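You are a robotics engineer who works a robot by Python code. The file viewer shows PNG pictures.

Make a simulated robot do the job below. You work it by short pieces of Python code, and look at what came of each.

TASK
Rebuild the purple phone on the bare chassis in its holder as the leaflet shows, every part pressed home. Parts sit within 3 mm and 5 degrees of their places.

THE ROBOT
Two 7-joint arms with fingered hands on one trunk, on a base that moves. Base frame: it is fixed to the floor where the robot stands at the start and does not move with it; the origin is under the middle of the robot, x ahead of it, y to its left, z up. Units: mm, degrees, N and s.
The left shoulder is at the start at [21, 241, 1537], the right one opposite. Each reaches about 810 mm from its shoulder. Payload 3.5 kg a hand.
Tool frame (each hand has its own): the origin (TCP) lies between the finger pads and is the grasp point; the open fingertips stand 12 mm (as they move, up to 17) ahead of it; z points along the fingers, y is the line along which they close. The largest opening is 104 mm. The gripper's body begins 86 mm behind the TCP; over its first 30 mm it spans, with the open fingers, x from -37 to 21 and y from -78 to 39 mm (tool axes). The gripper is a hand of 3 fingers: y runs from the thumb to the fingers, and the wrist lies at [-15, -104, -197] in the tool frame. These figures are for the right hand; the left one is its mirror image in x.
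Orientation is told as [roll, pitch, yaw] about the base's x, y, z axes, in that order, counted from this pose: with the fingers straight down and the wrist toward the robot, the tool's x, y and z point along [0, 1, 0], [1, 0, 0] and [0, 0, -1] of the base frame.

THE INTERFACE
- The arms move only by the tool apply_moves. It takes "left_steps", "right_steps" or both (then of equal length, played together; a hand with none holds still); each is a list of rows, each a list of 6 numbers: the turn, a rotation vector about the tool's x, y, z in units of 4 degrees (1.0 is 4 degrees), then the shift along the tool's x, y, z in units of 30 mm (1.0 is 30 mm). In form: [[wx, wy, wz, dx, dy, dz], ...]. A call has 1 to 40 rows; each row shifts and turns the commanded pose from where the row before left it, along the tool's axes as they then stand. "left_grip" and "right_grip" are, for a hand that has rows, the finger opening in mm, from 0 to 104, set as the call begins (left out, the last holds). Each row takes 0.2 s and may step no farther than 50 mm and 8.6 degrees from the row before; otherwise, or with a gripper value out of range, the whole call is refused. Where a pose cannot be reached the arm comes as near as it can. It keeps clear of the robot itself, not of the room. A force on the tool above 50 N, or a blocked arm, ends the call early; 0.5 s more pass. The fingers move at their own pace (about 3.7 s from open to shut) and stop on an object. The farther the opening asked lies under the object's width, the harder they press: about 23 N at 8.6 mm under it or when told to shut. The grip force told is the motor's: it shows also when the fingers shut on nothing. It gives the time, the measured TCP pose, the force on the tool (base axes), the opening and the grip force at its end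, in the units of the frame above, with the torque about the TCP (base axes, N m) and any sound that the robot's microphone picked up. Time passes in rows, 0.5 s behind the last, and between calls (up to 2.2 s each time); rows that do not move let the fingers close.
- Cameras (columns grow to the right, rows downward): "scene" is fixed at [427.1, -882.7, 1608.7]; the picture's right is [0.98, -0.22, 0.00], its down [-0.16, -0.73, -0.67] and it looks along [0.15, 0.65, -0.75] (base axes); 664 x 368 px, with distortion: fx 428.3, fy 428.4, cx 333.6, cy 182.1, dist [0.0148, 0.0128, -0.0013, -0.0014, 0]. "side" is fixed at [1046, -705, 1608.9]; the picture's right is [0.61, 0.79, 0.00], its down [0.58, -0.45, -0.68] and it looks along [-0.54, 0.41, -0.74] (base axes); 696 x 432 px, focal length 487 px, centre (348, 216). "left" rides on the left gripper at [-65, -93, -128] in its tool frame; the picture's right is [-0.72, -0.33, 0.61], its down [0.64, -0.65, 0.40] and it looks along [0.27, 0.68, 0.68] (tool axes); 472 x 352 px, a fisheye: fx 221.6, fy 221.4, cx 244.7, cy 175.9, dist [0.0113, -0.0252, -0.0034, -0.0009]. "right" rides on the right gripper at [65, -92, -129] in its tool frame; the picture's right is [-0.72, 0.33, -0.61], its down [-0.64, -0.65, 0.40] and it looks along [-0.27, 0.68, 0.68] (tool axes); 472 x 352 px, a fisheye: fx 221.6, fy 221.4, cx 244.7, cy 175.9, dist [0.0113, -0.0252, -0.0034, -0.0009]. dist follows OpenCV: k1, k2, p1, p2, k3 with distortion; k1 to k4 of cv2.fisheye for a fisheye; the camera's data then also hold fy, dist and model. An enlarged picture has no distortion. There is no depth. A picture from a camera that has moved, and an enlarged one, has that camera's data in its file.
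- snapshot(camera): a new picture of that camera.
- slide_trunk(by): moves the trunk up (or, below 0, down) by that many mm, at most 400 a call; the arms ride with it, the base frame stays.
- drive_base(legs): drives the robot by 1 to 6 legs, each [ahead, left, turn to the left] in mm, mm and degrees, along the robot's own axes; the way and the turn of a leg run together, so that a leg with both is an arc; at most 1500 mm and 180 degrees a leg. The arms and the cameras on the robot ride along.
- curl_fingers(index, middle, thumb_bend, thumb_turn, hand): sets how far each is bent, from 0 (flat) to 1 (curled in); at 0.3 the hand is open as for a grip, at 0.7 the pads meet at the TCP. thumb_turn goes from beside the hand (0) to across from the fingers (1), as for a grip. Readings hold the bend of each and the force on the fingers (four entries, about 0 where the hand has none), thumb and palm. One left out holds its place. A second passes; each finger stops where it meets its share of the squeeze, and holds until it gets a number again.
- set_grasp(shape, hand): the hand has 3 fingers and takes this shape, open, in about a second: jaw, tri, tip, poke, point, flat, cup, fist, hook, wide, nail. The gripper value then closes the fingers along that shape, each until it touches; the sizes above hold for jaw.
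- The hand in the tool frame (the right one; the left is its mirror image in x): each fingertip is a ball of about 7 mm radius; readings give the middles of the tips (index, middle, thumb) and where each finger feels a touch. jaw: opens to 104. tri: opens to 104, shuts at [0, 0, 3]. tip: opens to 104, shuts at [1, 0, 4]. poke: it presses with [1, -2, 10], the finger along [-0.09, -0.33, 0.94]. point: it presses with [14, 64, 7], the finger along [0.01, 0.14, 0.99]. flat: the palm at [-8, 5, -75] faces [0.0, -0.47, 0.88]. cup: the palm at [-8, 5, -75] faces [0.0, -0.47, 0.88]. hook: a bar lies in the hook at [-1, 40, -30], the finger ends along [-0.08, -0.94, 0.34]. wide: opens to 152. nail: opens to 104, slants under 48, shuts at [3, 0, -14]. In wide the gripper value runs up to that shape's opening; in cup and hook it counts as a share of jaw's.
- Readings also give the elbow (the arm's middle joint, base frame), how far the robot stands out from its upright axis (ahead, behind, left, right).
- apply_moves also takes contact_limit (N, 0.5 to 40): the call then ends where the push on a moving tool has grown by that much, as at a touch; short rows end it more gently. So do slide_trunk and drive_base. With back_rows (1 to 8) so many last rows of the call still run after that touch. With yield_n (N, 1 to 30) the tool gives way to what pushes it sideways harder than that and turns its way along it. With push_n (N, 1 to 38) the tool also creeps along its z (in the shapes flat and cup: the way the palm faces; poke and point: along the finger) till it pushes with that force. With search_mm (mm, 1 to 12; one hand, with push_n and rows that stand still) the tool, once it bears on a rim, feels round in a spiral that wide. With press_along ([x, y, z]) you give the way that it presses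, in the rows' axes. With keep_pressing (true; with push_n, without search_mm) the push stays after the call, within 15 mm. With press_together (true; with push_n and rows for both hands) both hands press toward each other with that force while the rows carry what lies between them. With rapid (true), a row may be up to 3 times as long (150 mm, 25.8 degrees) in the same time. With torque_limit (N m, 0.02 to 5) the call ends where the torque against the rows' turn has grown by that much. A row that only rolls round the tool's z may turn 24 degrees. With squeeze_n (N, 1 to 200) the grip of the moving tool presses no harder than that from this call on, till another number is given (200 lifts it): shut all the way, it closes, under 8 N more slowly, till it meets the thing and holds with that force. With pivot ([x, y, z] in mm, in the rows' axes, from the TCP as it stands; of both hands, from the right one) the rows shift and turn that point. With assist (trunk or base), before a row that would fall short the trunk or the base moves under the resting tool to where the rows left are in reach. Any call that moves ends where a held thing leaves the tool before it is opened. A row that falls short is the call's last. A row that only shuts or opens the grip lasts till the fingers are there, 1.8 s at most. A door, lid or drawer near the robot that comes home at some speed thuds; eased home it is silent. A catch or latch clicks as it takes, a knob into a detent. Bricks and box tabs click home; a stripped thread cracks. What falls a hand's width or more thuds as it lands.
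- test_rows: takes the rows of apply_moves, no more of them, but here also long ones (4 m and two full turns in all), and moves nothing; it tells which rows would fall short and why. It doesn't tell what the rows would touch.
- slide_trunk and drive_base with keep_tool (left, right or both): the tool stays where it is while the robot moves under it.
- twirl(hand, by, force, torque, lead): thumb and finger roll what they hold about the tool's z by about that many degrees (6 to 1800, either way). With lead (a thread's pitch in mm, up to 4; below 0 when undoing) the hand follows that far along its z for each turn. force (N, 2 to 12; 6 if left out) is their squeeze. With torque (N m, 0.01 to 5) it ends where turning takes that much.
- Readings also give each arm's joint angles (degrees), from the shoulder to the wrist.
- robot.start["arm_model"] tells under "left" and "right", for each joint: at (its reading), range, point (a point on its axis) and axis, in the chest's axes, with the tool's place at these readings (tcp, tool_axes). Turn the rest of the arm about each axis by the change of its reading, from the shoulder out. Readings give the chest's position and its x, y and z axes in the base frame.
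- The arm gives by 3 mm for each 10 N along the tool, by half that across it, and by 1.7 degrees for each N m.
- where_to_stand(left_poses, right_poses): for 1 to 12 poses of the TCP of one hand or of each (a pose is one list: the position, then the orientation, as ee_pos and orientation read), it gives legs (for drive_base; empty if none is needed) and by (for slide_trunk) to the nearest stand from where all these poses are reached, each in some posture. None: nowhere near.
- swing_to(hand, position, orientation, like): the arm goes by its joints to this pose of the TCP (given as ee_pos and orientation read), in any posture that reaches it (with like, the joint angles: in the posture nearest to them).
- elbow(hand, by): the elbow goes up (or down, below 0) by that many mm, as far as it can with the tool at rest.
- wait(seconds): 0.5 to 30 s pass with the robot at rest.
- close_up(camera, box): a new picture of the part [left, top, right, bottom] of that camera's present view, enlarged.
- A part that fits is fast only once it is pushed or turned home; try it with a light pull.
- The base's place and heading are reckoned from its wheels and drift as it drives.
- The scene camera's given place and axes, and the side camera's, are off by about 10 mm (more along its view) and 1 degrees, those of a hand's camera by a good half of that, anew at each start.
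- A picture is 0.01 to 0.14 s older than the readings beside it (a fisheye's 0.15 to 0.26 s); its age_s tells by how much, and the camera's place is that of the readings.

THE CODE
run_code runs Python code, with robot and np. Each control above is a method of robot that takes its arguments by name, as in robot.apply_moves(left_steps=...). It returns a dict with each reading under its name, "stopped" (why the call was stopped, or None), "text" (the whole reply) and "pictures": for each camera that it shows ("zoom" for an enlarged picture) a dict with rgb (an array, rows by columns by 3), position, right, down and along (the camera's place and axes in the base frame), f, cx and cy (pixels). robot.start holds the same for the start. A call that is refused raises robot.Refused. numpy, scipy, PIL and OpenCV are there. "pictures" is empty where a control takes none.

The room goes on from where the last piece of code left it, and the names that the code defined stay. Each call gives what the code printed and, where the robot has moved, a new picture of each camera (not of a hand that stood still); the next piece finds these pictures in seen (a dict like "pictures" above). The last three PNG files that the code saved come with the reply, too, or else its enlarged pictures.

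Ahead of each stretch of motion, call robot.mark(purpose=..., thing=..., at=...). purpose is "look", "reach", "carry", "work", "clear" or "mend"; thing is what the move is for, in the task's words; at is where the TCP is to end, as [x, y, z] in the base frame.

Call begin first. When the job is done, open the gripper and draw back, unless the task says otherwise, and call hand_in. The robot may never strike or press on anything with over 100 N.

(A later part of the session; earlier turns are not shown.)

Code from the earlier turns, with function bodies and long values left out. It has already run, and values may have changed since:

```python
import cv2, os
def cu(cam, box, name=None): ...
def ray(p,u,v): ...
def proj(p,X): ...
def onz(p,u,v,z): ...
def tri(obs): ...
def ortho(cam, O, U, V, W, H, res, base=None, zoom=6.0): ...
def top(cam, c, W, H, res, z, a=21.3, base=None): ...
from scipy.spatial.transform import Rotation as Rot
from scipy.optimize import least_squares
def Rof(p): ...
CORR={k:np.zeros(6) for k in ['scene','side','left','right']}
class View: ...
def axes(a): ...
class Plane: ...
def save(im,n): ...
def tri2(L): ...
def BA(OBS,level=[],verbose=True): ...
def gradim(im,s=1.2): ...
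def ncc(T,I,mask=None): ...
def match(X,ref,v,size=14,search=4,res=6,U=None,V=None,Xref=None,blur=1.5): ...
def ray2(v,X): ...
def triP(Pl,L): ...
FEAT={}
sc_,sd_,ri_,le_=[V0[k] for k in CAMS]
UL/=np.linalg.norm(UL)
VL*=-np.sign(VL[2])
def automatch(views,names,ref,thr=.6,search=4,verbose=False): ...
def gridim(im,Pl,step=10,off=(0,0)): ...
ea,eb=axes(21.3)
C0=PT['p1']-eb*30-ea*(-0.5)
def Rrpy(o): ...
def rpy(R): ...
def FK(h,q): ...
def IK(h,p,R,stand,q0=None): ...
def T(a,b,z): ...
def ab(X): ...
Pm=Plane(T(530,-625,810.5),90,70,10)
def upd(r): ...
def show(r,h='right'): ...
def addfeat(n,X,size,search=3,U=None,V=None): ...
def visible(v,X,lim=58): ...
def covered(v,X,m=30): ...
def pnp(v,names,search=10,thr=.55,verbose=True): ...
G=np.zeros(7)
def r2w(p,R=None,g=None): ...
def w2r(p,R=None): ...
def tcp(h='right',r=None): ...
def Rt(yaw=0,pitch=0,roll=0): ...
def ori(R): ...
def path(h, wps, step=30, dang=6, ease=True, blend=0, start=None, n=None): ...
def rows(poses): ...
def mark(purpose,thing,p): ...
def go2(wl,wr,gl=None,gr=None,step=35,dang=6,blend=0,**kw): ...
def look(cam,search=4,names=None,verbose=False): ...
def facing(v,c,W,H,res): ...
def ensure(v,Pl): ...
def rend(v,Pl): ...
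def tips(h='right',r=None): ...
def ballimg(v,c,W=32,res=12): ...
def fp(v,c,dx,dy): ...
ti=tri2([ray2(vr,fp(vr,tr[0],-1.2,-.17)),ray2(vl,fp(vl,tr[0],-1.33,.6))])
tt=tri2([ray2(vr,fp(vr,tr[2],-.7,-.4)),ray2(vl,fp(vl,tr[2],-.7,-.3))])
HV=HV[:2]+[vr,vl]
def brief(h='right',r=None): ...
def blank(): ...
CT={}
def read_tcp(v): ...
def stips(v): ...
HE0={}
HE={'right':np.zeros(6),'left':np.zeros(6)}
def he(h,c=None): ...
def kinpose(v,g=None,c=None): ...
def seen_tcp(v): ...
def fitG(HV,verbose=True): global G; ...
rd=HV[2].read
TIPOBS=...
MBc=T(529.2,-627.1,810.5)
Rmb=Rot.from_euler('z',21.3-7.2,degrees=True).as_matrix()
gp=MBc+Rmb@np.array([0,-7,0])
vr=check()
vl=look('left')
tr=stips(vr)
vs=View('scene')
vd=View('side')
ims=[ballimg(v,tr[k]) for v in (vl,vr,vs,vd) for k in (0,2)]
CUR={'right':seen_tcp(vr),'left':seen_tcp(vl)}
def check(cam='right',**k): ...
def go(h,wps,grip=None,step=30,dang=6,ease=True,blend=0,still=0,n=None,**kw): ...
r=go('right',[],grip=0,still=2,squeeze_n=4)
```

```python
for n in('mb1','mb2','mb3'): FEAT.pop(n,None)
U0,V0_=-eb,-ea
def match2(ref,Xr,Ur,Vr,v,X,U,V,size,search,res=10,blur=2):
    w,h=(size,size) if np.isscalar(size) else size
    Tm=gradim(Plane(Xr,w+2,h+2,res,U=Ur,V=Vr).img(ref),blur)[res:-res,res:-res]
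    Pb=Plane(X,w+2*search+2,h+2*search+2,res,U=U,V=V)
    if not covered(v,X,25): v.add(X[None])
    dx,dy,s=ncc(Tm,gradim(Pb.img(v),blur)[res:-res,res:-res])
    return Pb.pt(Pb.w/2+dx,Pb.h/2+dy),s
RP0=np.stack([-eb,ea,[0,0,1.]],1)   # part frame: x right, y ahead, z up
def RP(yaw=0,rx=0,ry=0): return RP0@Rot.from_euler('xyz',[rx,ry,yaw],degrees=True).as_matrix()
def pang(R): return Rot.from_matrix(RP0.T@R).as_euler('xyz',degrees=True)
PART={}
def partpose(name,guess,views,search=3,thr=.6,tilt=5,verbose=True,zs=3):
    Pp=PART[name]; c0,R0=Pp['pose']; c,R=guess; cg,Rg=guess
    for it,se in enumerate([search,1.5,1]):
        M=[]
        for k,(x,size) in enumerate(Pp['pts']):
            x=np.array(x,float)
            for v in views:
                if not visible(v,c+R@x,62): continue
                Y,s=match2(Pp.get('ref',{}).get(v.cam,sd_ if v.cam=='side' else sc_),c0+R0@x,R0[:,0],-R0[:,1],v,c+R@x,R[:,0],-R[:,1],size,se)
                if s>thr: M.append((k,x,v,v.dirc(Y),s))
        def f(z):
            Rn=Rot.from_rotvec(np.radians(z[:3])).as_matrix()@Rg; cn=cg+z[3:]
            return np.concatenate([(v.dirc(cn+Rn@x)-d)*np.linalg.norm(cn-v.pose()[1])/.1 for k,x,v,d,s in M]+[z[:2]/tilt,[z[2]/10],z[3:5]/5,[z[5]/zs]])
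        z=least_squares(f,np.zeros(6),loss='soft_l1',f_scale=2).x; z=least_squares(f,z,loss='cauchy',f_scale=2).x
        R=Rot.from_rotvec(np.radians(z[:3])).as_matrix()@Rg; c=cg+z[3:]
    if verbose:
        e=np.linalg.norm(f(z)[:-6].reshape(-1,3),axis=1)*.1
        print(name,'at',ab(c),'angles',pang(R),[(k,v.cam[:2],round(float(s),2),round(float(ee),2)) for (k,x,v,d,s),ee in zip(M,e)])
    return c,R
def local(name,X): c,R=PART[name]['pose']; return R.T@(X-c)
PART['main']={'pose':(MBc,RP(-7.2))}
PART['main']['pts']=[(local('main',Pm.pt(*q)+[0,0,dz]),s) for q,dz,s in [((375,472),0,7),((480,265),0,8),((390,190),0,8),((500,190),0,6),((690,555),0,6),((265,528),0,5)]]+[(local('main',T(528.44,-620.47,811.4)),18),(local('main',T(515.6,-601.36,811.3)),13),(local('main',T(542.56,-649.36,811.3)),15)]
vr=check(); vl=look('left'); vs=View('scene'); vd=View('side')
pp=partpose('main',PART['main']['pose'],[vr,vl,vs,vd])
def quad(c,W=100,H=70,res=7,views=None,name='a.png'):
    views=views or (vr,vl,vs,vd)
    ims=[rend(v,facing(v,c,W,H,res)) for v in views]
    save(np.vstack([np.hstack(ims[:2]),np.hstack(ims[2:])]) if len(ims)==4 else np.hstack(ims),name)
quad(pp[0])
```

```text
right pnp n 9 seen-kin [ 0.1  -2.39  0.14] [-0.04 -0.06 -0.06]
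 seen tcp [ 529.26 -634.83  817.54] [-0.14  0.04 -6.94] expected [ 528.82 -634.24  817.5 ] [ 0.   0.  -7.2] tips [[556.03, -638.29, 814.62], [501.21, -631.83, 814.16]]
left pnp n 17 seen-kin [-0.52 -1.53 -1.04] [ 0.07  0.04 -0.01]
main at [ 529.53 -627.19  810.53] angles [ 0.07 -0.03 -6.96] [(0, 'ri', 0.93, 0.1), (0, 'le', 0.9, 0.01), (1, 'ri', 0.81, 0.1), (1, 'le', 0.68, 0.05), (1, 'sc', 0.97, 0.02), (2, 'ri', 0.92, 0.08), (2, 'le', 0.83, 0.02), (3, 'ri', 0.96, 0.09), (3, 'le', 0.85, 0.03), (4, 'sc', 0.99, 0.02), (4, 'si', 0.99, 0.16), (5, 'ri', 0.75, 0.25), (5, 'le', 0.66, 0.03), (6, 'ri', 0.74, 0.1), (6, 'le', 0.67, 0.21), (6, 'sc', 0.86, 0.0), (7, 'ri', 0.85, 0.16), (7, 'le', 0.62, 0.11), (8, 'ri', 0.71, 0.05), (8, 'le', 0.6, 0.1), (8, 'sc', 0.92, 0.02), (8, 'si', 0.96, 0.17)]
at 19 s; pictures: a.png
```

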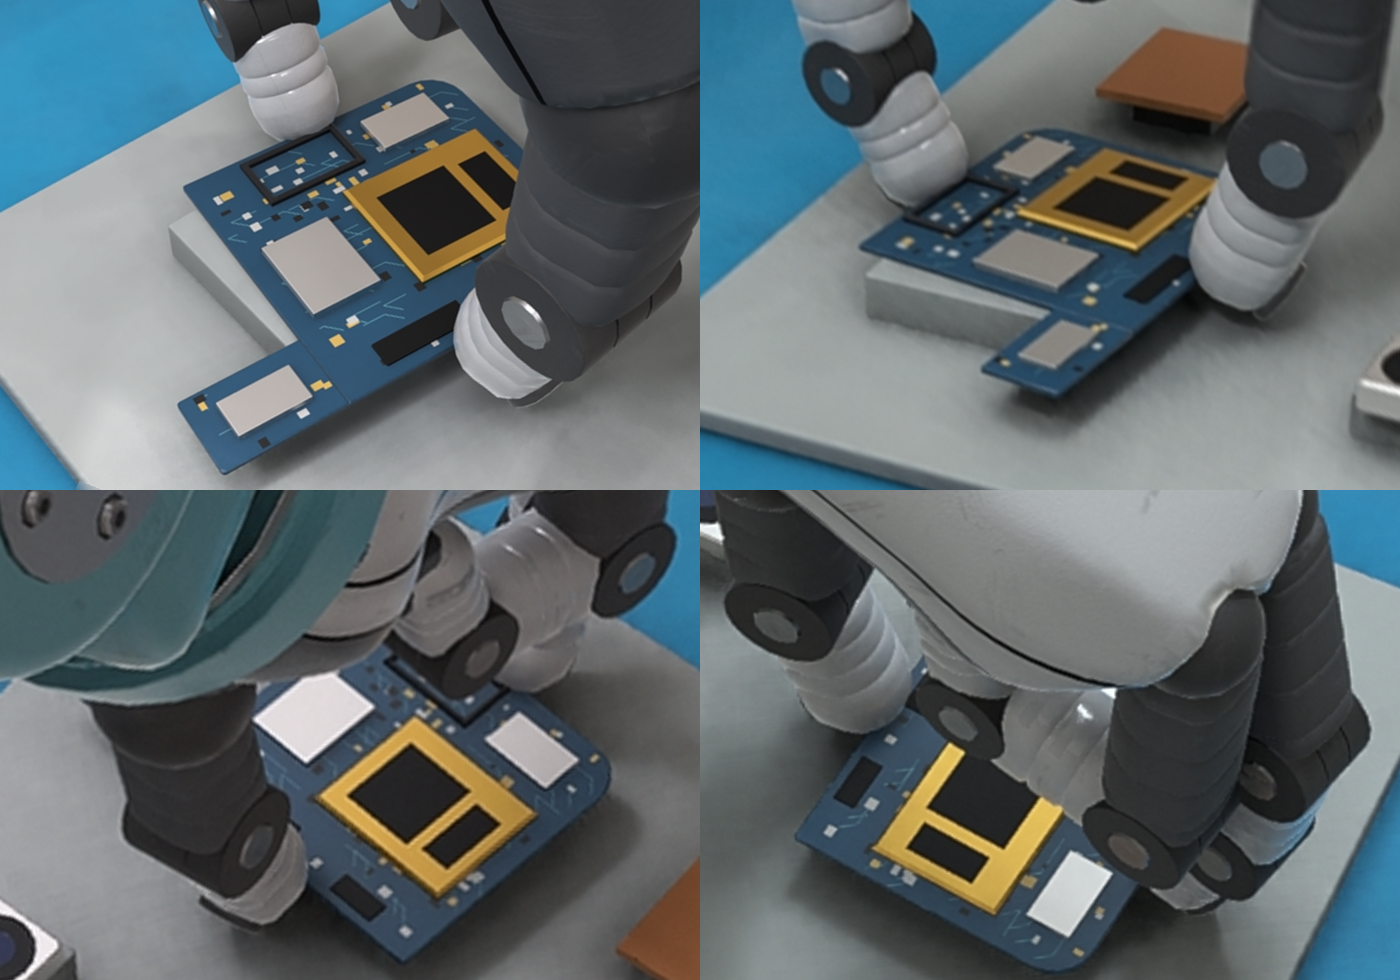

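```python
CH=C0+T(-.5,.3,-.1)   # chassis centre on its floor
def ch(u,v,z=0): return CH+T(v,-u,z)
def uv(X): d=ab(np.asarray(X)-CH); return np.stack([-d[...,1],d[...,0],d[...,2]],-1)
def pimg(v,pose,W,H,res=10,dz=0,off=(0,0),live=True,step=10):
    c,R=pose; Pl=Plane(c+R@np.array([off[0],off[1],dz]),W,H,res,U=R[:,0],V=-R[:,1])
    return gridim(rend(v,Pl) if live else Pl.img(v),Pl,step,off)
def rect(im,W,H,res,x0,x1,y0,y1,off=(0,0),col=(0,255,0)):
    f=lambda x,y:(int(round((W/2+x-off[0])*res-.5)),int(round((H/2-y+off[1])*res-.5)))
    cv2.rectangle(im,f(x0,y1),f(x1,y0),col,1); return im
PART['main']['ref']={'right':HV[2]}
A=[rect(pimg(v,PART['main']['pose'],80,56,live=False),80,56,10,-33,33,-22.8,22.8) for v in (sc_,sd_)]
B=[rect(pimg(v,(ch(0,54.9),RP(0)),80,56,live=False),80,56,10,-33,33,-22.8,22.8) for v in (sc_,sd_)]
Cc=[rect(pimg(v,(ch(0,54.9),RP(0)),80,56),80,56,10,-33,33,-22.8,22.8) for v in (vl,vr)]
save(np.vstack([np.hstack(A),np.hstack(B),np.hstack(Cc)]),'a.png')
Pc2=Plane(CH,100,185,8); ensure(vl,Pc2); VL0=vl
```

```text
at 19 s; pictures: a.png
```

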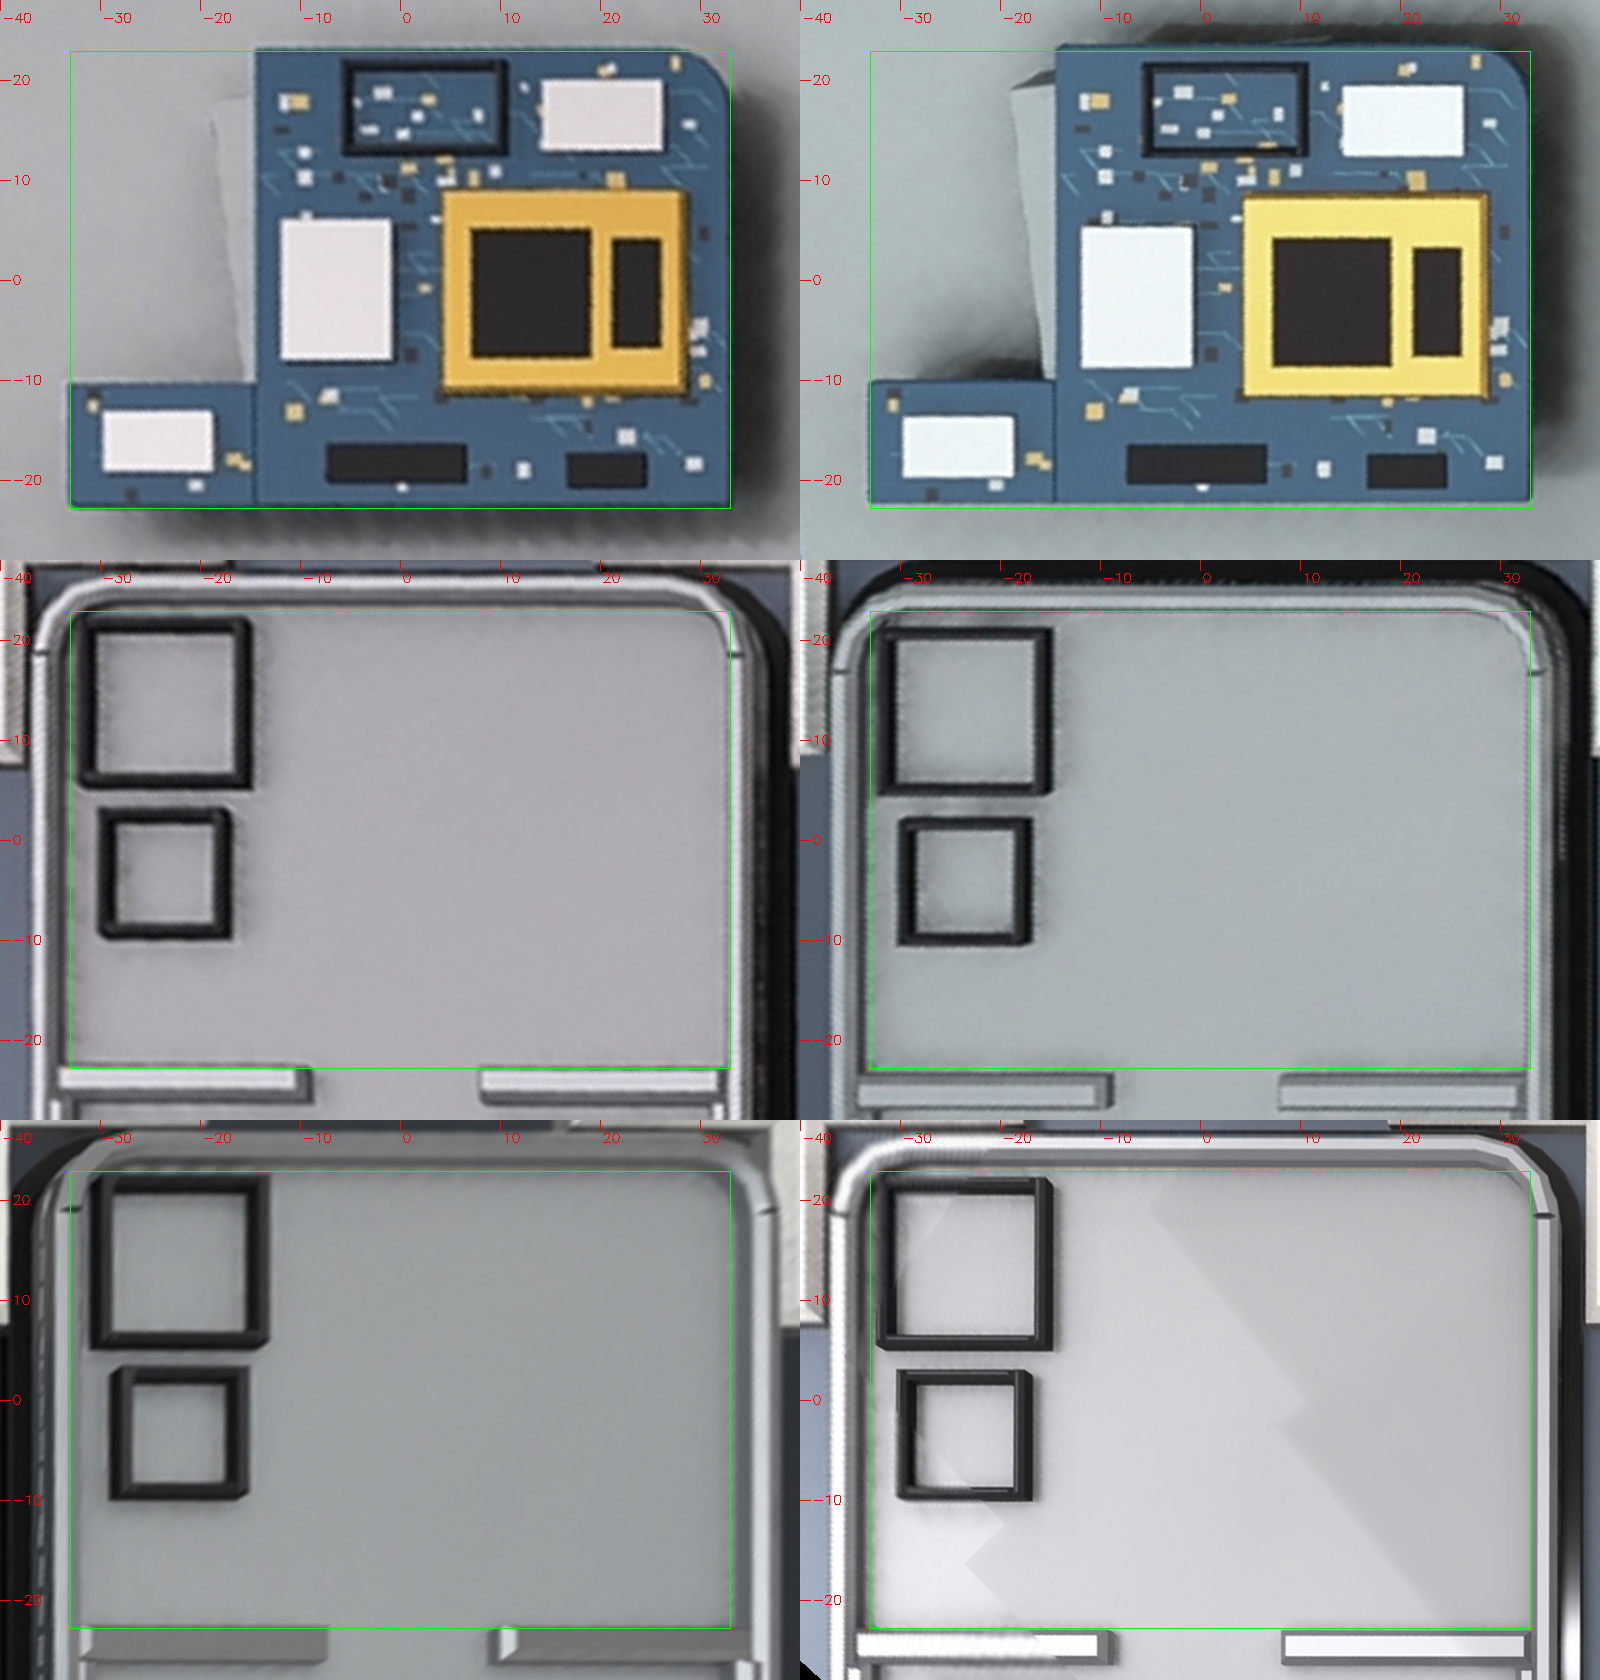

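```python
for n,X,s in [('bTL',ch(-40,85,-3),12),('bTR',ch(40,85,-3),12),('bBL',ch(-40,-85,-3),12),('bBR',ch(40,-85,-3),12),('bT1',ch(-20,85,-3),10),('bT2',ch(20,85,-3),10),('bB1',ch(-20,-85,-3),10),('boltT',ch(0,103,-9),12),('boltB',ch(0,-103,-9),12)]:
    X,s=addfeat(n,X,s); print(n,uv(X),round(float(s),2))
X0=FEAT['L0_0'][0]
for n,du,dv in [('La',-60,45),('Lb',40,40),('Lc',140,20),('Ld',125,60),('Le',-8,72),('Lf',92,72),('Lg',192,72),('Lh',75,0),('Li',-25,0)]:
    X=X0+UL*du+VL*dv
    for it in range(2):
        Y,s=match(X,sc_,ri_,size=22,search=3,U=UL,V=VL); Y2,s2=match(X,sc_,HV[1],size=22,search=3,U=UL,V=VL); Y3,s3=match(X,sc_,le_,size=22,search=3,U=UL,V=VL)
        X=tri2([ray2(sc_,X),ray2(ri_,Y),ray2(le_,Y3)])
    FEAT[n]=(X,UL,VL,22); print(n,(X-X0)@np.cross(UL,VL),s,s3)
def inhand(pp,h='right'):
    p,R=CUR[h]; return R.T@(pp[0]-p),R.T@pp[1]
def tool_for(ih,c,Rp):
    R=Rp@ih[1].T; return c-R@ih[0],R
def part_now(ih,h='right'):
    p,R=CUR[h]; return p+R@ih[0],R@ih[1]
up=lambda z:np.array([0,0,float(z)])
IH=inhand(pp)
pt,Rt_=tool_for(IH,ch(.25,54.4,10),RP(0)); print(ab(pt),ori(Rt_))
mark('carry','main board',pt-up(4))
p0=CUR['right'][0]
r=go('right',[(p0+up(26),None),(pt+up(12),Rt_),(pt,Rt_)],step=22,blend=12)
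blank()
```

```text
bTL [-38.72  83.95  -1.1 ] 0.66
bTR [41.09 83.97 -1.14] 0.83
bBL [-38.79 -85.64  -1.04] 0.73
bBR [ 41.08 -85.65  -1.04] 0.72
bT1 [-17.21  82.73   0.98] 0.54
bT2 [22.55 82.75  0.99] 0.4
bB1 [-19.4  -85.32  -2.05] 0.6
boltT [ -0.82 103.8  -10.45] 0.7
boltB [  -1.17 -102.41  -10.88] 0.7
La -1.9088034665304303 0.90288264 0.8846867
Lb -2.0290672989110305 0.81043464 0.7496337
Lc -1.1384400456303174 0.79540247 0.7660917
Ld -3.505705943791813 0.937002 0.9288006
Le -3.1195515288623334 0.8103606 0.73669916
Lf -3.388879038979927 0.7458325 0.6581682
Lg -3.8415855456570474 0.7370445 0.5907245
Lh -0.34655654529381175 0.8552252 0.8041102
Li -0.080574211563015 0.8489725 0.8109673
[ 485.67 -506.38  832.55] [-0.11  0.11  0.02]
right t 20.5 ab [ 526.19 -622.77  840.4 ] ori [ 0.3  -0.09 -6.48] F [-0.32  0.02  0.3 ] gap 25.9 gf 0.1 ff [0.1, 0.0, 0.0, 0.0, 0.1, 0.1] 
   tips [[-0.3, 20.6, 4.3], [-8.3, -3.9, -48.1], [-0.6, -20.9, 3.2]] stop stopped in row 4 (right hand): the held thing left the tool; the commanded pose is now the measured one {'stopped in row 4 (right hand)': 'the held thing left the tool; the commanded pose is now the measured one'}
at 21 s; pictures: scene, right, side, a.png
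```

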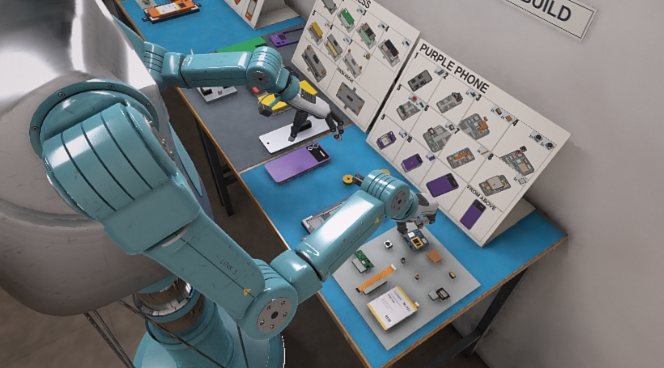

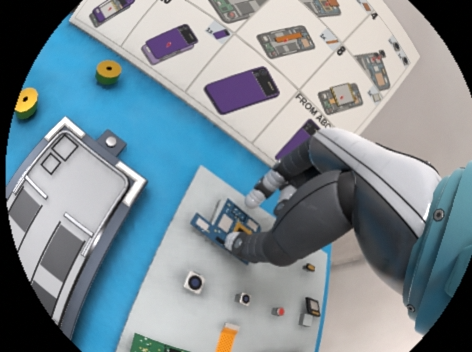

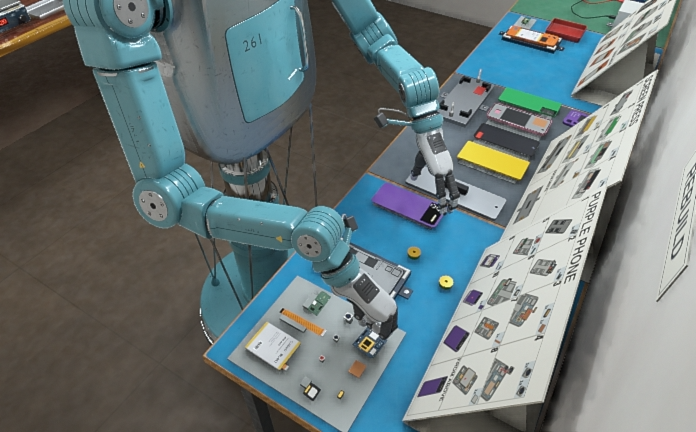

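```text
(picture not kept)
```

```python
def views(h='right'):
    global vr,vl,vs,vd
    if h=='right': vr=check('right'); vl=look('left')
    else: vl=check('left'); vr=look('right')
    vs=View('scene'); vd=View('side'); return [vr,vl,vs,vd]
for n in('red','dot','or','dot2','mfL','pk'): FEAT_far=globals().get('FEAT_far',{}); FEAT_far[n]=FEAT.pop(n)
VV=views()
pp=partpose('main',part_now(IH),VV); print(uv(pp[0]))
quad(pp[0])
```

```text
right pnp n 20 seen-kin [ 0.2  -0.58 -0.04] [ 0.   -0.01  0.04]
 seen tcp [ 526.41 -623.37  840.36] [ 0.3  -0.11 -6.43] expected [ 525.21 -622.89  843.63] [-0.14  0.05 -6.29] tips [[546.86, -625.96, 836.1], [505.59, -621.61, 837.12]]
left pnp n 30 seen-kin [-0.45 -1.71 -1.06] [0.08 0.07 0.01]
main at [ 526.64 -615.69  833.4 ] angles [ 0.22  0.41 -6.46] []
[117.17  96.04  17.86]
at 21 s; pictures: a.png
```

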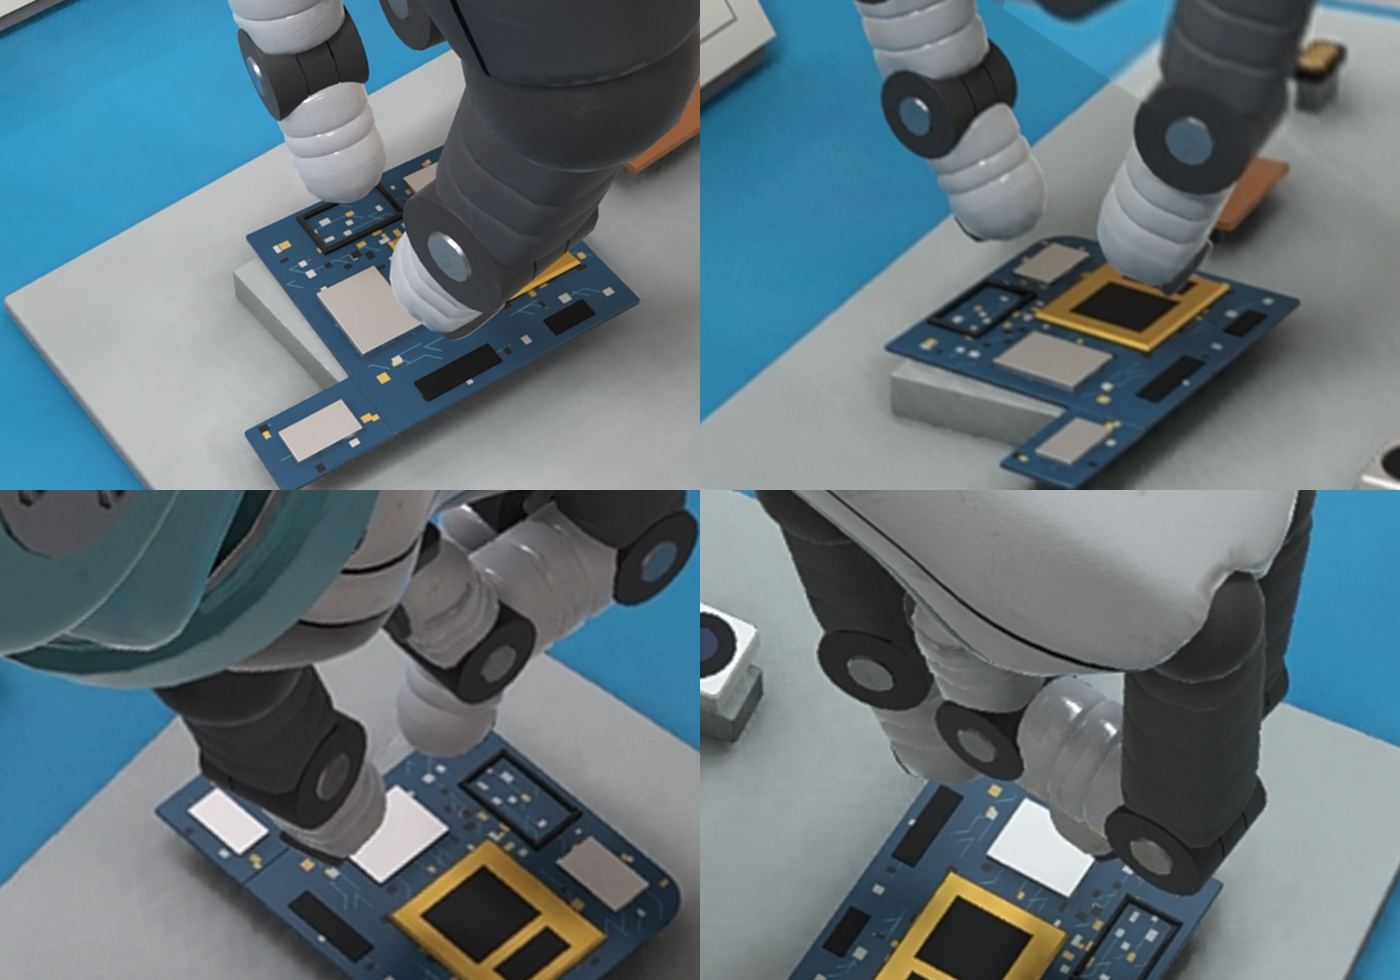

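```python
for n in('bTL','bTR','bBL','bBR','bT1','bT2','bB1','boltT','boltB'): FEAT.pop(n)
pp=partpose('main',PART['main']['pose'],VV)
gp=pp[0]+pp[1]@np.array([7.5,1.0,0]); yaw=pang(pp[1])[2]
mark('mend','main board',gp+up(3.8))
r=go('right',[(gp+up(19),Rt(yaw))],n=7,grip=55,squeeze_n=200)
if r['right_finger_gap']>50:
    r=go('right',[(gp+up(3.8),Rt(yaw))],step=7)
blank()
```

```text
main at [ 529.5  -627.19  810.58] angles [-0.07 -0.11 -7.  ] [(0, 'ri', 0.99, 0.07), (0, 'le', 0.9, 0.06), (0, 'sc', 0.79, 0.12), (0, 'si', 0.98, 0.14), (1, 'ri', 0.95, 0.05), (1, 'le', 0.66, 0.12), (1, 'sc', 0.97, 0.1), (1, 'si', 0.96, 0.12), (2, 'ri', 1.0, 0.06), (2, 'le', 0.83, 0.09), (3, 'ri', 0.99, 0.06), (3, 'le', 0.85, 0.08), (3, 'sc', 0.99, 0.11), (3, 'si', 0.99, 0.12), (4, 'le', 0.86, 0.04), (4, 'sc', 0.98, 0.09), (4, 'si', 0.98, 0.15), (5, 'ri', 0.99, 0.06), (5, 'le', 0.65, 0.04), (5, 'sc', 0.98, 0.09), (6, 'ri', 0.84, 0.07), (6, 'le', 0.68, 0.18), (6, 'sc', 0.67, 0.09), (6, 'si', 0.68, 0.15), (7, 'ri', 0.99, 0.07), (7, 'le', 0.63, 0.08), (7, 'sc', 0.86, 0.1), (8, 'sc', 0.95, 0.09), (8, 'si', 0.82, 0.19)]
right t 23.1 ab [ 530.15 -633.25  829.1 ] ori [-0.1   0.11 -6.68] F [ 0.02 -0.22 -0.7 ] gap 52.7 gf 0.1 ff [0.0, 0.0, 0.0, 0.0, 0.1, 0.1] 
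   tips [[0.4, 33.8, 4.9], [-9.2, -3.3, -46.8], [0.2, -34.8, 2.9]] stop None {}
right t 24.1 ab [ 530.39 -634.3   815.5 ] ori [-0.1   0.01 -6.68] F [0.3  0.21 1.5 ] gap 52.7 gf 0.0 ff [1.9, 0.1, 0.0, 0.0, 0.0, 0.0] 
   tips [[0.4, 33.8, 4.9], [-9.2, -3.3, -46.8], [0.2, -34.8, 2.9]] stop None {'right_touch': [[2.3, 36.2, 12.7], None, None]}
at 24 s; pictures: scene, right, side, a.png
```

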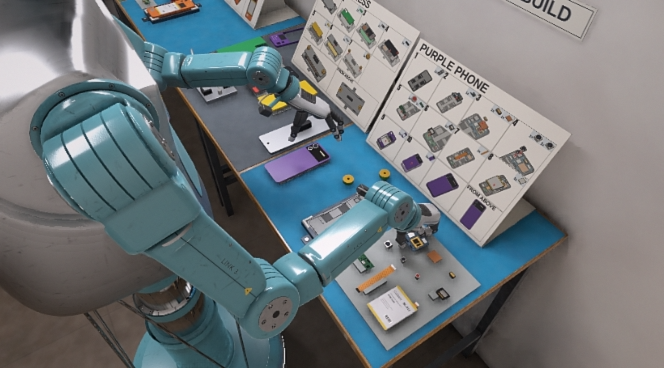

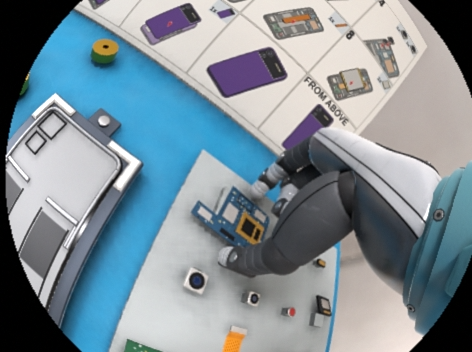

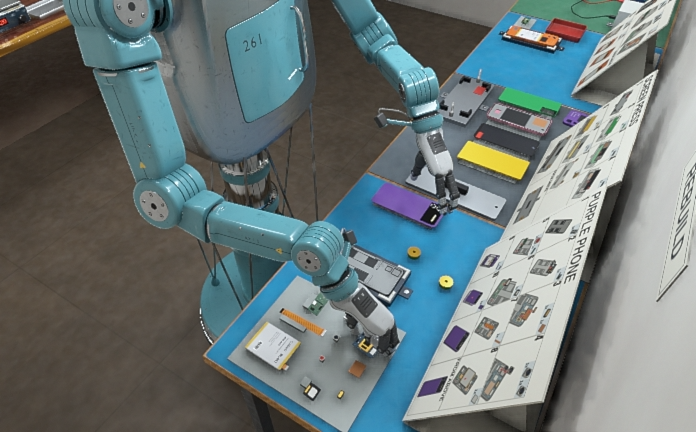

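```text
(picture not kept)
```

```python
vr=check(); tr=stips(vr); print('depth',tr[[0,2],2]-pp[0][2])
if np.abs(tr[[0,2],2].mean()-pp[0][2]-.3)<.9:
    r=go('right',[],grip=0,still=2,squeeze_n=4)
blank()
```

```text
right pnp n 16 seen-kin [-0.91 -0.2   1.49] [-0.02  0.09 -0.23]
 seen tcp [ 529.36 -634.42  817.04] [-0.13  0.1  -6.91] expected [ 529.57 -634.75  814.39] [ 0.  0. -7.] tips [[562.95, -638.1, 812.08], [494.83, -630.05, 814.2]]
depth [1.5  3.62]
at 24 s; pictures: a.png
```

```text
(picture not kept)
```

```python
r=upd(robot.wait(seconds=.5)); brief()
vr=check(verbose=True); vl=look('left'); tr=stips(vr)
vs=View('scene'); vd=View('side')
ims=[ballimg(v,tr[k]) for v in (vl,vr,vs,vd) for k in (0,2)]
save(np.vstack([np.hstack(ims[:4]),np.hstack(ims[4:])]),'a.png')
```

```text
right t 24.6 ab [ 530.2  -634.23  815.7 ] ori [-0.1   0.01 -6.78] F [-1.14 -1.27  3.1 ] gap 53.8 gf 0.1 ff [2.9, 0.0, 0.0, 0.0, 0.0, 0.1] 
   tips [[0.4, 33.8, 4.9], [-9.2, -3.3, -46.8], [0.4, -35.7, 2.7]] stop None {'left_mean force': [-0.01, 0.05, -0.25], 'right_mean force': [0.01, -0.14, 2.2], 'right_touch': [[3.7, 37.5, 12.1], None, None]}
right 16 / 16 {'nut2': 0.02, 'mot': 0.04, 'L1_0': 0.1, 'L2_-1': 0.15, 'L2_0': 0.09, 'Lfa': 0.07, 'mTL': 0.2, 'pk1': 0.03, 'pk2': 0.03, 'Lb': 0.09, 'Lc': 0.07, 'Ld': 0.05, 'Le': 0.19, 'Lf': 0.15, 'Lg': 0.27, 'Lh': 0.05} 
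  corr [ 0.53 -0.1  -0.75] [-15.1   -7.59  -8.37]
right pnp n 16 seen-kin [-0.62 -0.14 -0.84] [-0.02 -0.05 -0.14]
 seen tcp [ 529.54 -634.32  814.85] [-0.11 -0.05 -6.91] expected [ 529.36 -634.42  817.04] [-0.13  0.1  -6.91] tips [[563.14, -638.0, 809.98], [494.15, -629.63, 812.12]]
left pnp n 26 seen-kin [-0.5  -1.54 -1.12] [ 0.07  0.06 -0.01]
at 25 s; pictures: scene, side, a.png
```

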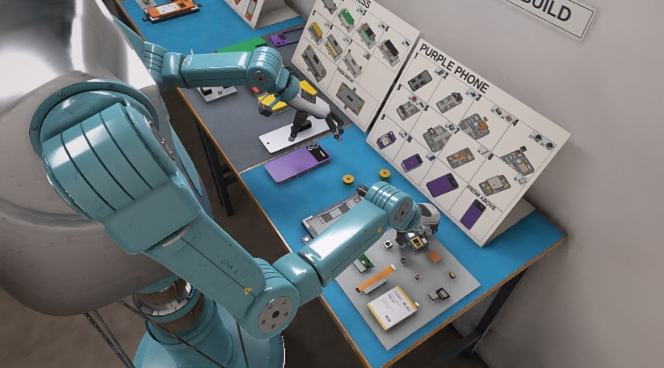

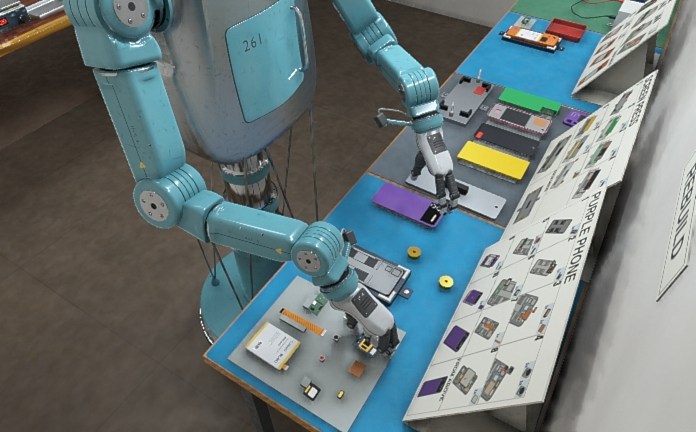

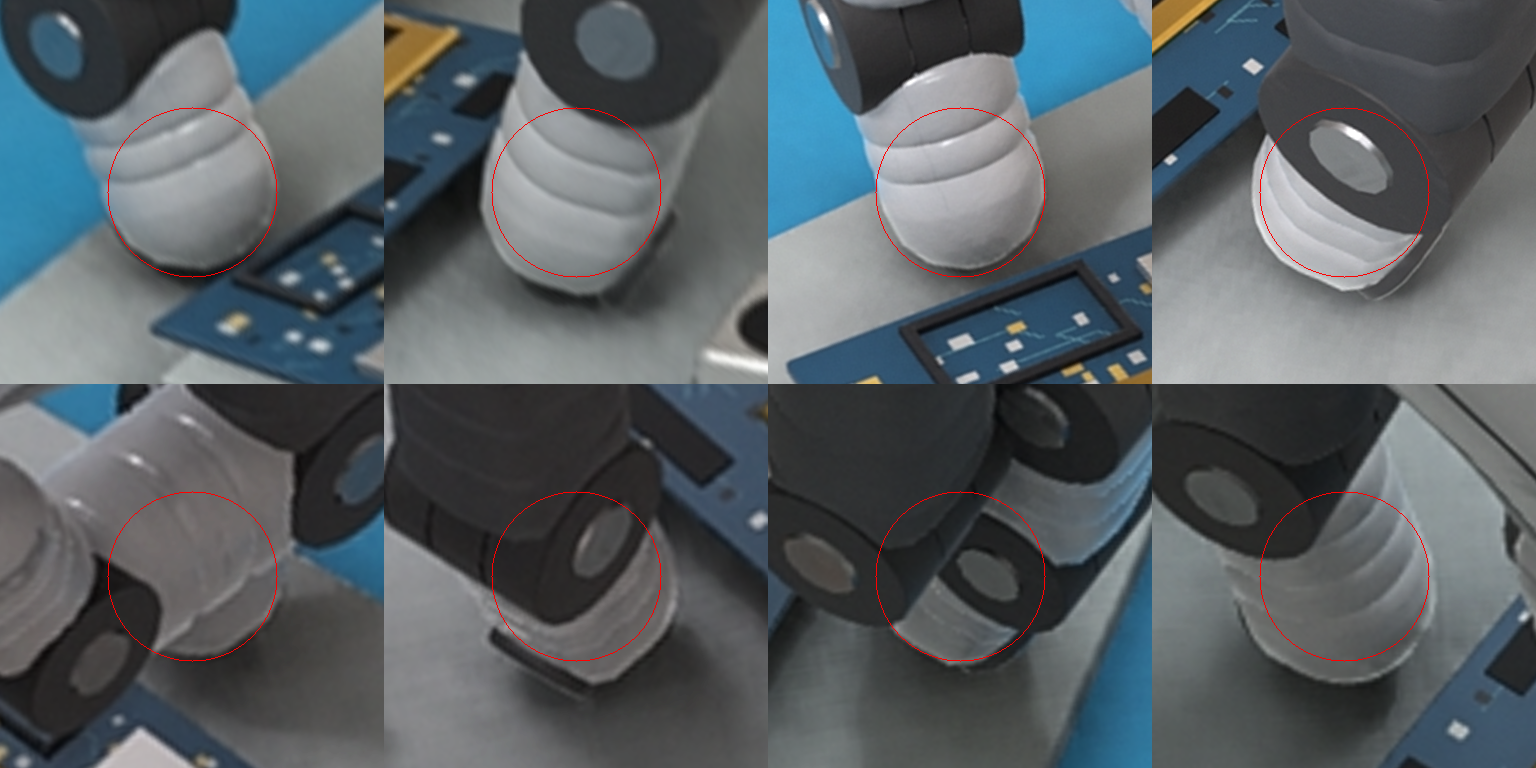

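```python
HV.pop(-2)
r=go('right',[(CUR['right'][0]+T(.4,0,.3),None)],n=1,grip=0,still=4,squeeze_n=4)
blank()
```

```text
right t 26.5 ab [ 528.56 -634.89  814.7 ] ori [-0.1   0.01 -6.78] F [ 1.23 -0.16  2.5 ] gap 41.6 gf 3.9 ff [5.4, 0.1, 0.0, 0.0, 3.3, 0.0] 
   tips [[0.0, 28.3, 3.7], [-9.9, -2.3, -53.6], [0.0, -28.5, 2.9]] stop None {'left_mean force': [-0.02, -0.16, 0.0], 'right_mean force': [0.67, 0.2, 2.9], 'right_touch': [[0.6, 24.5, 7.2], None, [0.6, -23.0, 4.8]]}
at 27 s; pictures: scene, right, side, a.png
```

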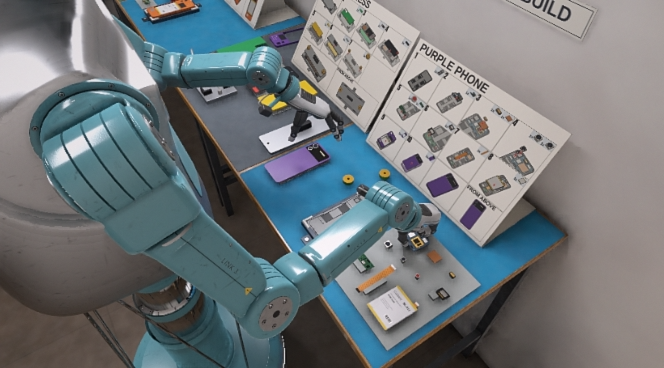

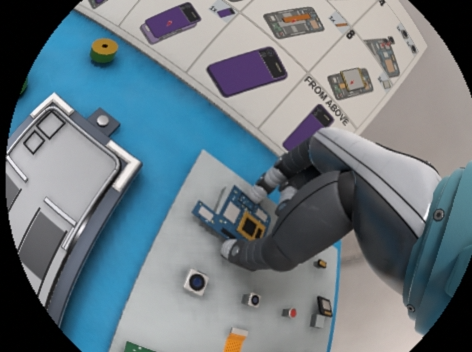

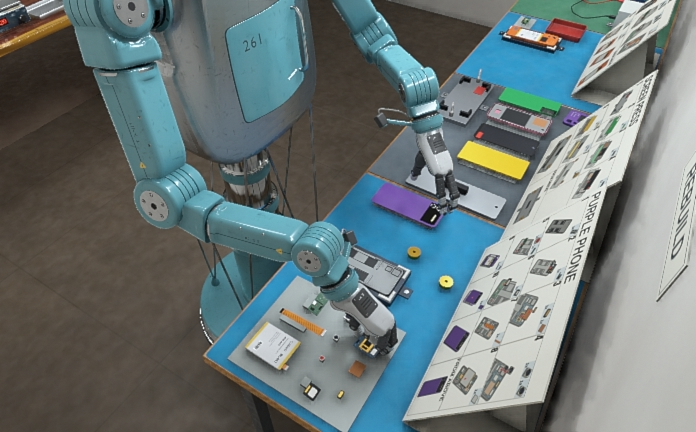

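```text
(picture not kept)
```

```python
mark('carry','main board',ch(7.5,55,13))
r=go('right',[(CUR['right'][0]+up(24),None)],step=8,still=1)
blank()
```

```text
right t 27.6 ab [ 529.92 -634.12  833.  ] ori [-0.1   0.11 -6.78] F [ 0.43 -0.27  0.8 ] gap 27.3 gf 0.0 ff [0.1, 0.0, 0.1, 0.0, 0.0, 0.1] 
   tips [[0.3, 21.7, 4.2], [-8.6, -4.2, -48.9], [-0.5, -23.3, 3.0]] stop stopped in row 4 (right hand): the held thing left the tool; the commanded pose is now the measured one {'stopped in row 4 (right hand)': 'the held thing left the tool; the commanded pose is now the measured one'}
at 28 s; pictures: scene, right, side, a.png
```

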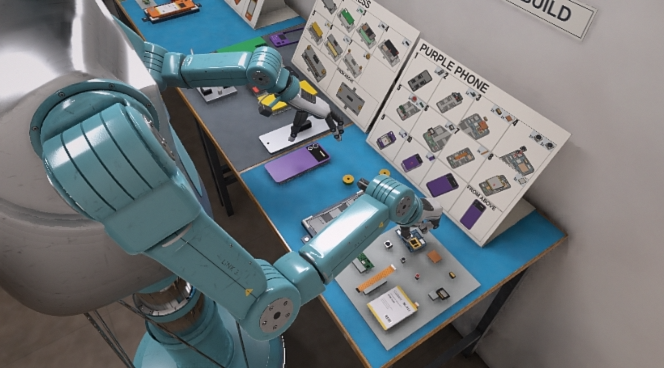

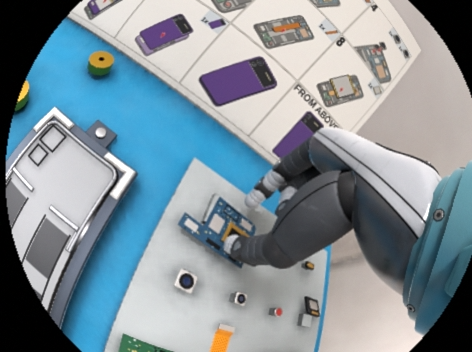

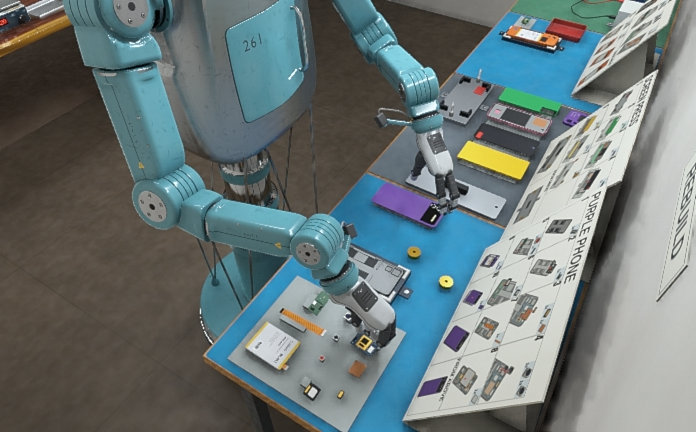

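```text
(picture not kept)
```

```python
VV=views()
pp=partpose('main',(pp[0]+up(23.3),pp[1]),VV)
quad(pp[0])
```

```text
right pnp n 16 seen-kin [-0.02 -0.74  0.45] [-0.06 -0.03 -0.15]
 seen tcp [ 529.85 -634.82  833.46] [-0.15  0.07 -6.93] expected [ 529.94 -634.32  833.04] [-0.11 -0.05 -6.91] tips [[551.42, -637.15, 829.24], [506.65, -632.51, 830.49]]
left pnp n 26 seen-kin [-0.51 -1.56 -1.13] [ 0.08  0.06 -0.01]
main at [ 529.5  -627.19  833.88] angles [-0.07 -0.11 -7.  ] []
at 28 s; pictures: a.png
```

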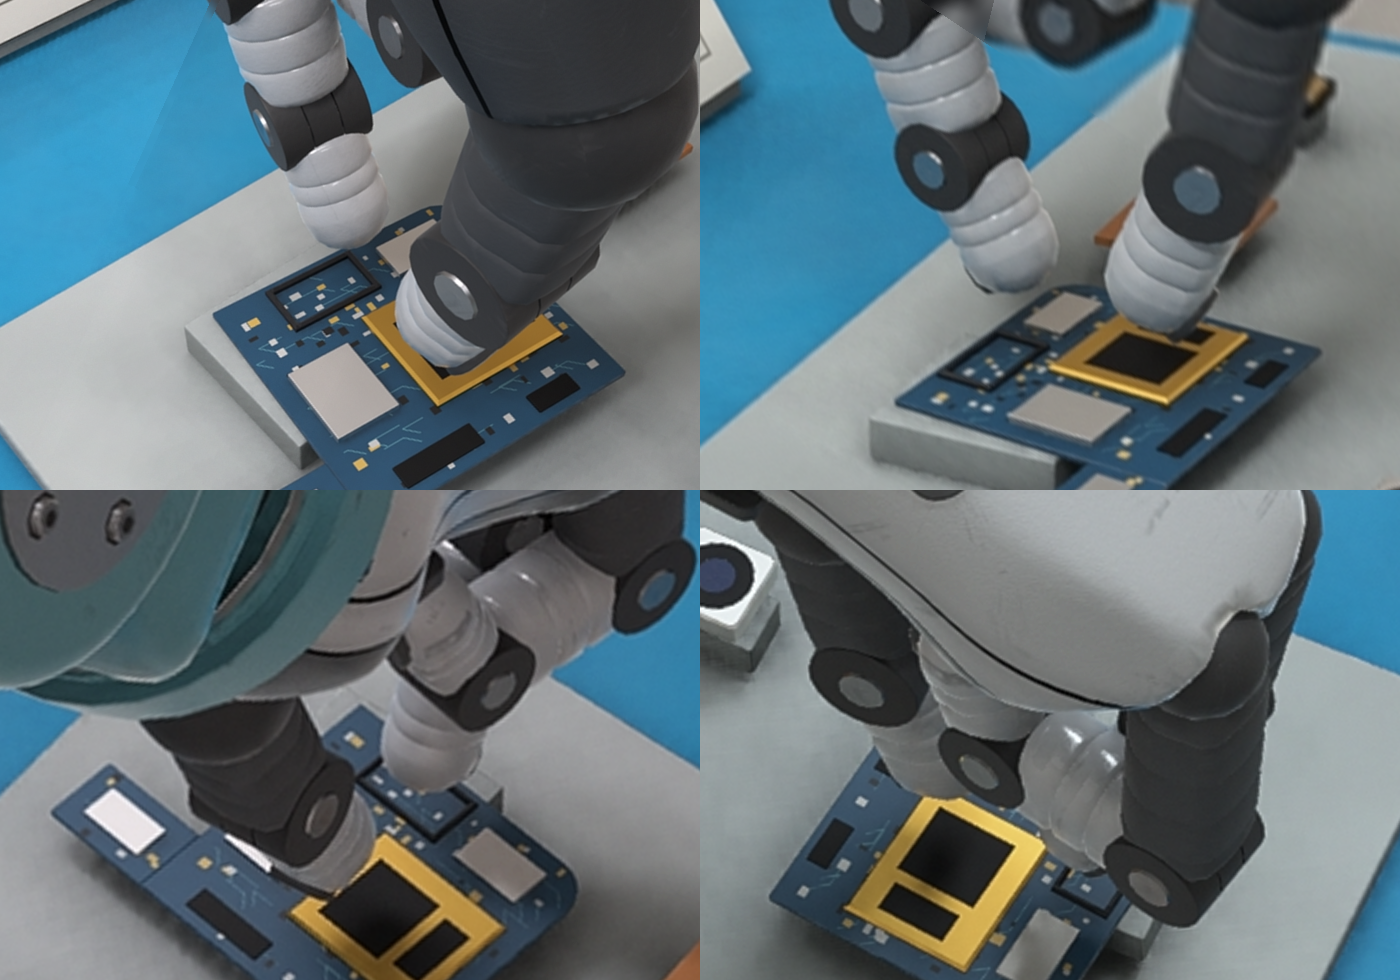

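```python
pp=partpose('main',(T(523,-627,810.5),RP(-7)),VV,search=7)
ims=[pimg(v,(T(525,-627,810.2),RP(0)),84,64,res=9) for v in VV]
save(np.vstack([np.hstack(ims[:2]),np.hstack(ims[2:])]),'a.png')
r=upd(robot.wait(seconds=.5)); brief()
tr=stips(vr)
save(rend(vl,facing(vl,tr[[0,2]].mean(0),60,44,20)),'b.png')
```

```text
main at [ 523.76 -626.25  810.55] angles [-0.05 -0.02 -6.35] [(0, 'ri', 1.0, 0.1), (0, 'le', 0.92, 0.05), (0, 'sc', 0.99, 0.08), (1, 'ri', 1.0, 0.09), (1, 'le', 0.69, 0.11), (2, 'ri', 1.0, 0.08), (2, 'le', 0.84, 0.08), (2, 'sc', 0.63, 0.06), (3, 'ri', 1.0, 0.09), (3, 'le', 0.86, 0.06), (3, 'sc', 0.77, 0.07), (4, 'le', 0.86, 0.02), (4, 'sc', 0.98, 0.09), (4, 'si', 0.97, 0.13), (5, 'ri', 1.0, 0.09), (5, 'le', 0.66, 0.04), (5, 'sc', 0.98, 0.06), (6, 'ri', 0.95, 0.09), (6, 'le', 0.68, 0.17), (7, 'ri', 0.93, 0.09), (7, 'sc', 0.98, 0.06), (8, 'sc', 0.94, 0.1), (8, 'si', 0.9, 0.16)]
right t 28.9 ab [ 530.05 -634.06  832.9 ] ori [-0.1   0.11 -6.78] F [ 0.4   0.49 -0.2 ] gap 0.0 gf 3.3 ff [0.1, 0.0, 0.0, 0.0, 0.0, 0.0] 
   tips [[0.7, 4.5, 4.2], [-9.6, -3.8, -46.8], [0.9, -8.0, 4.7]] stop None {'left_mean force': [0.4, 0.18, -0.25], 'right_mean force': [-0.03, -0.16, -0.11]}
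at 29 s; pictures: scene, right, side, a.png, b.png
```

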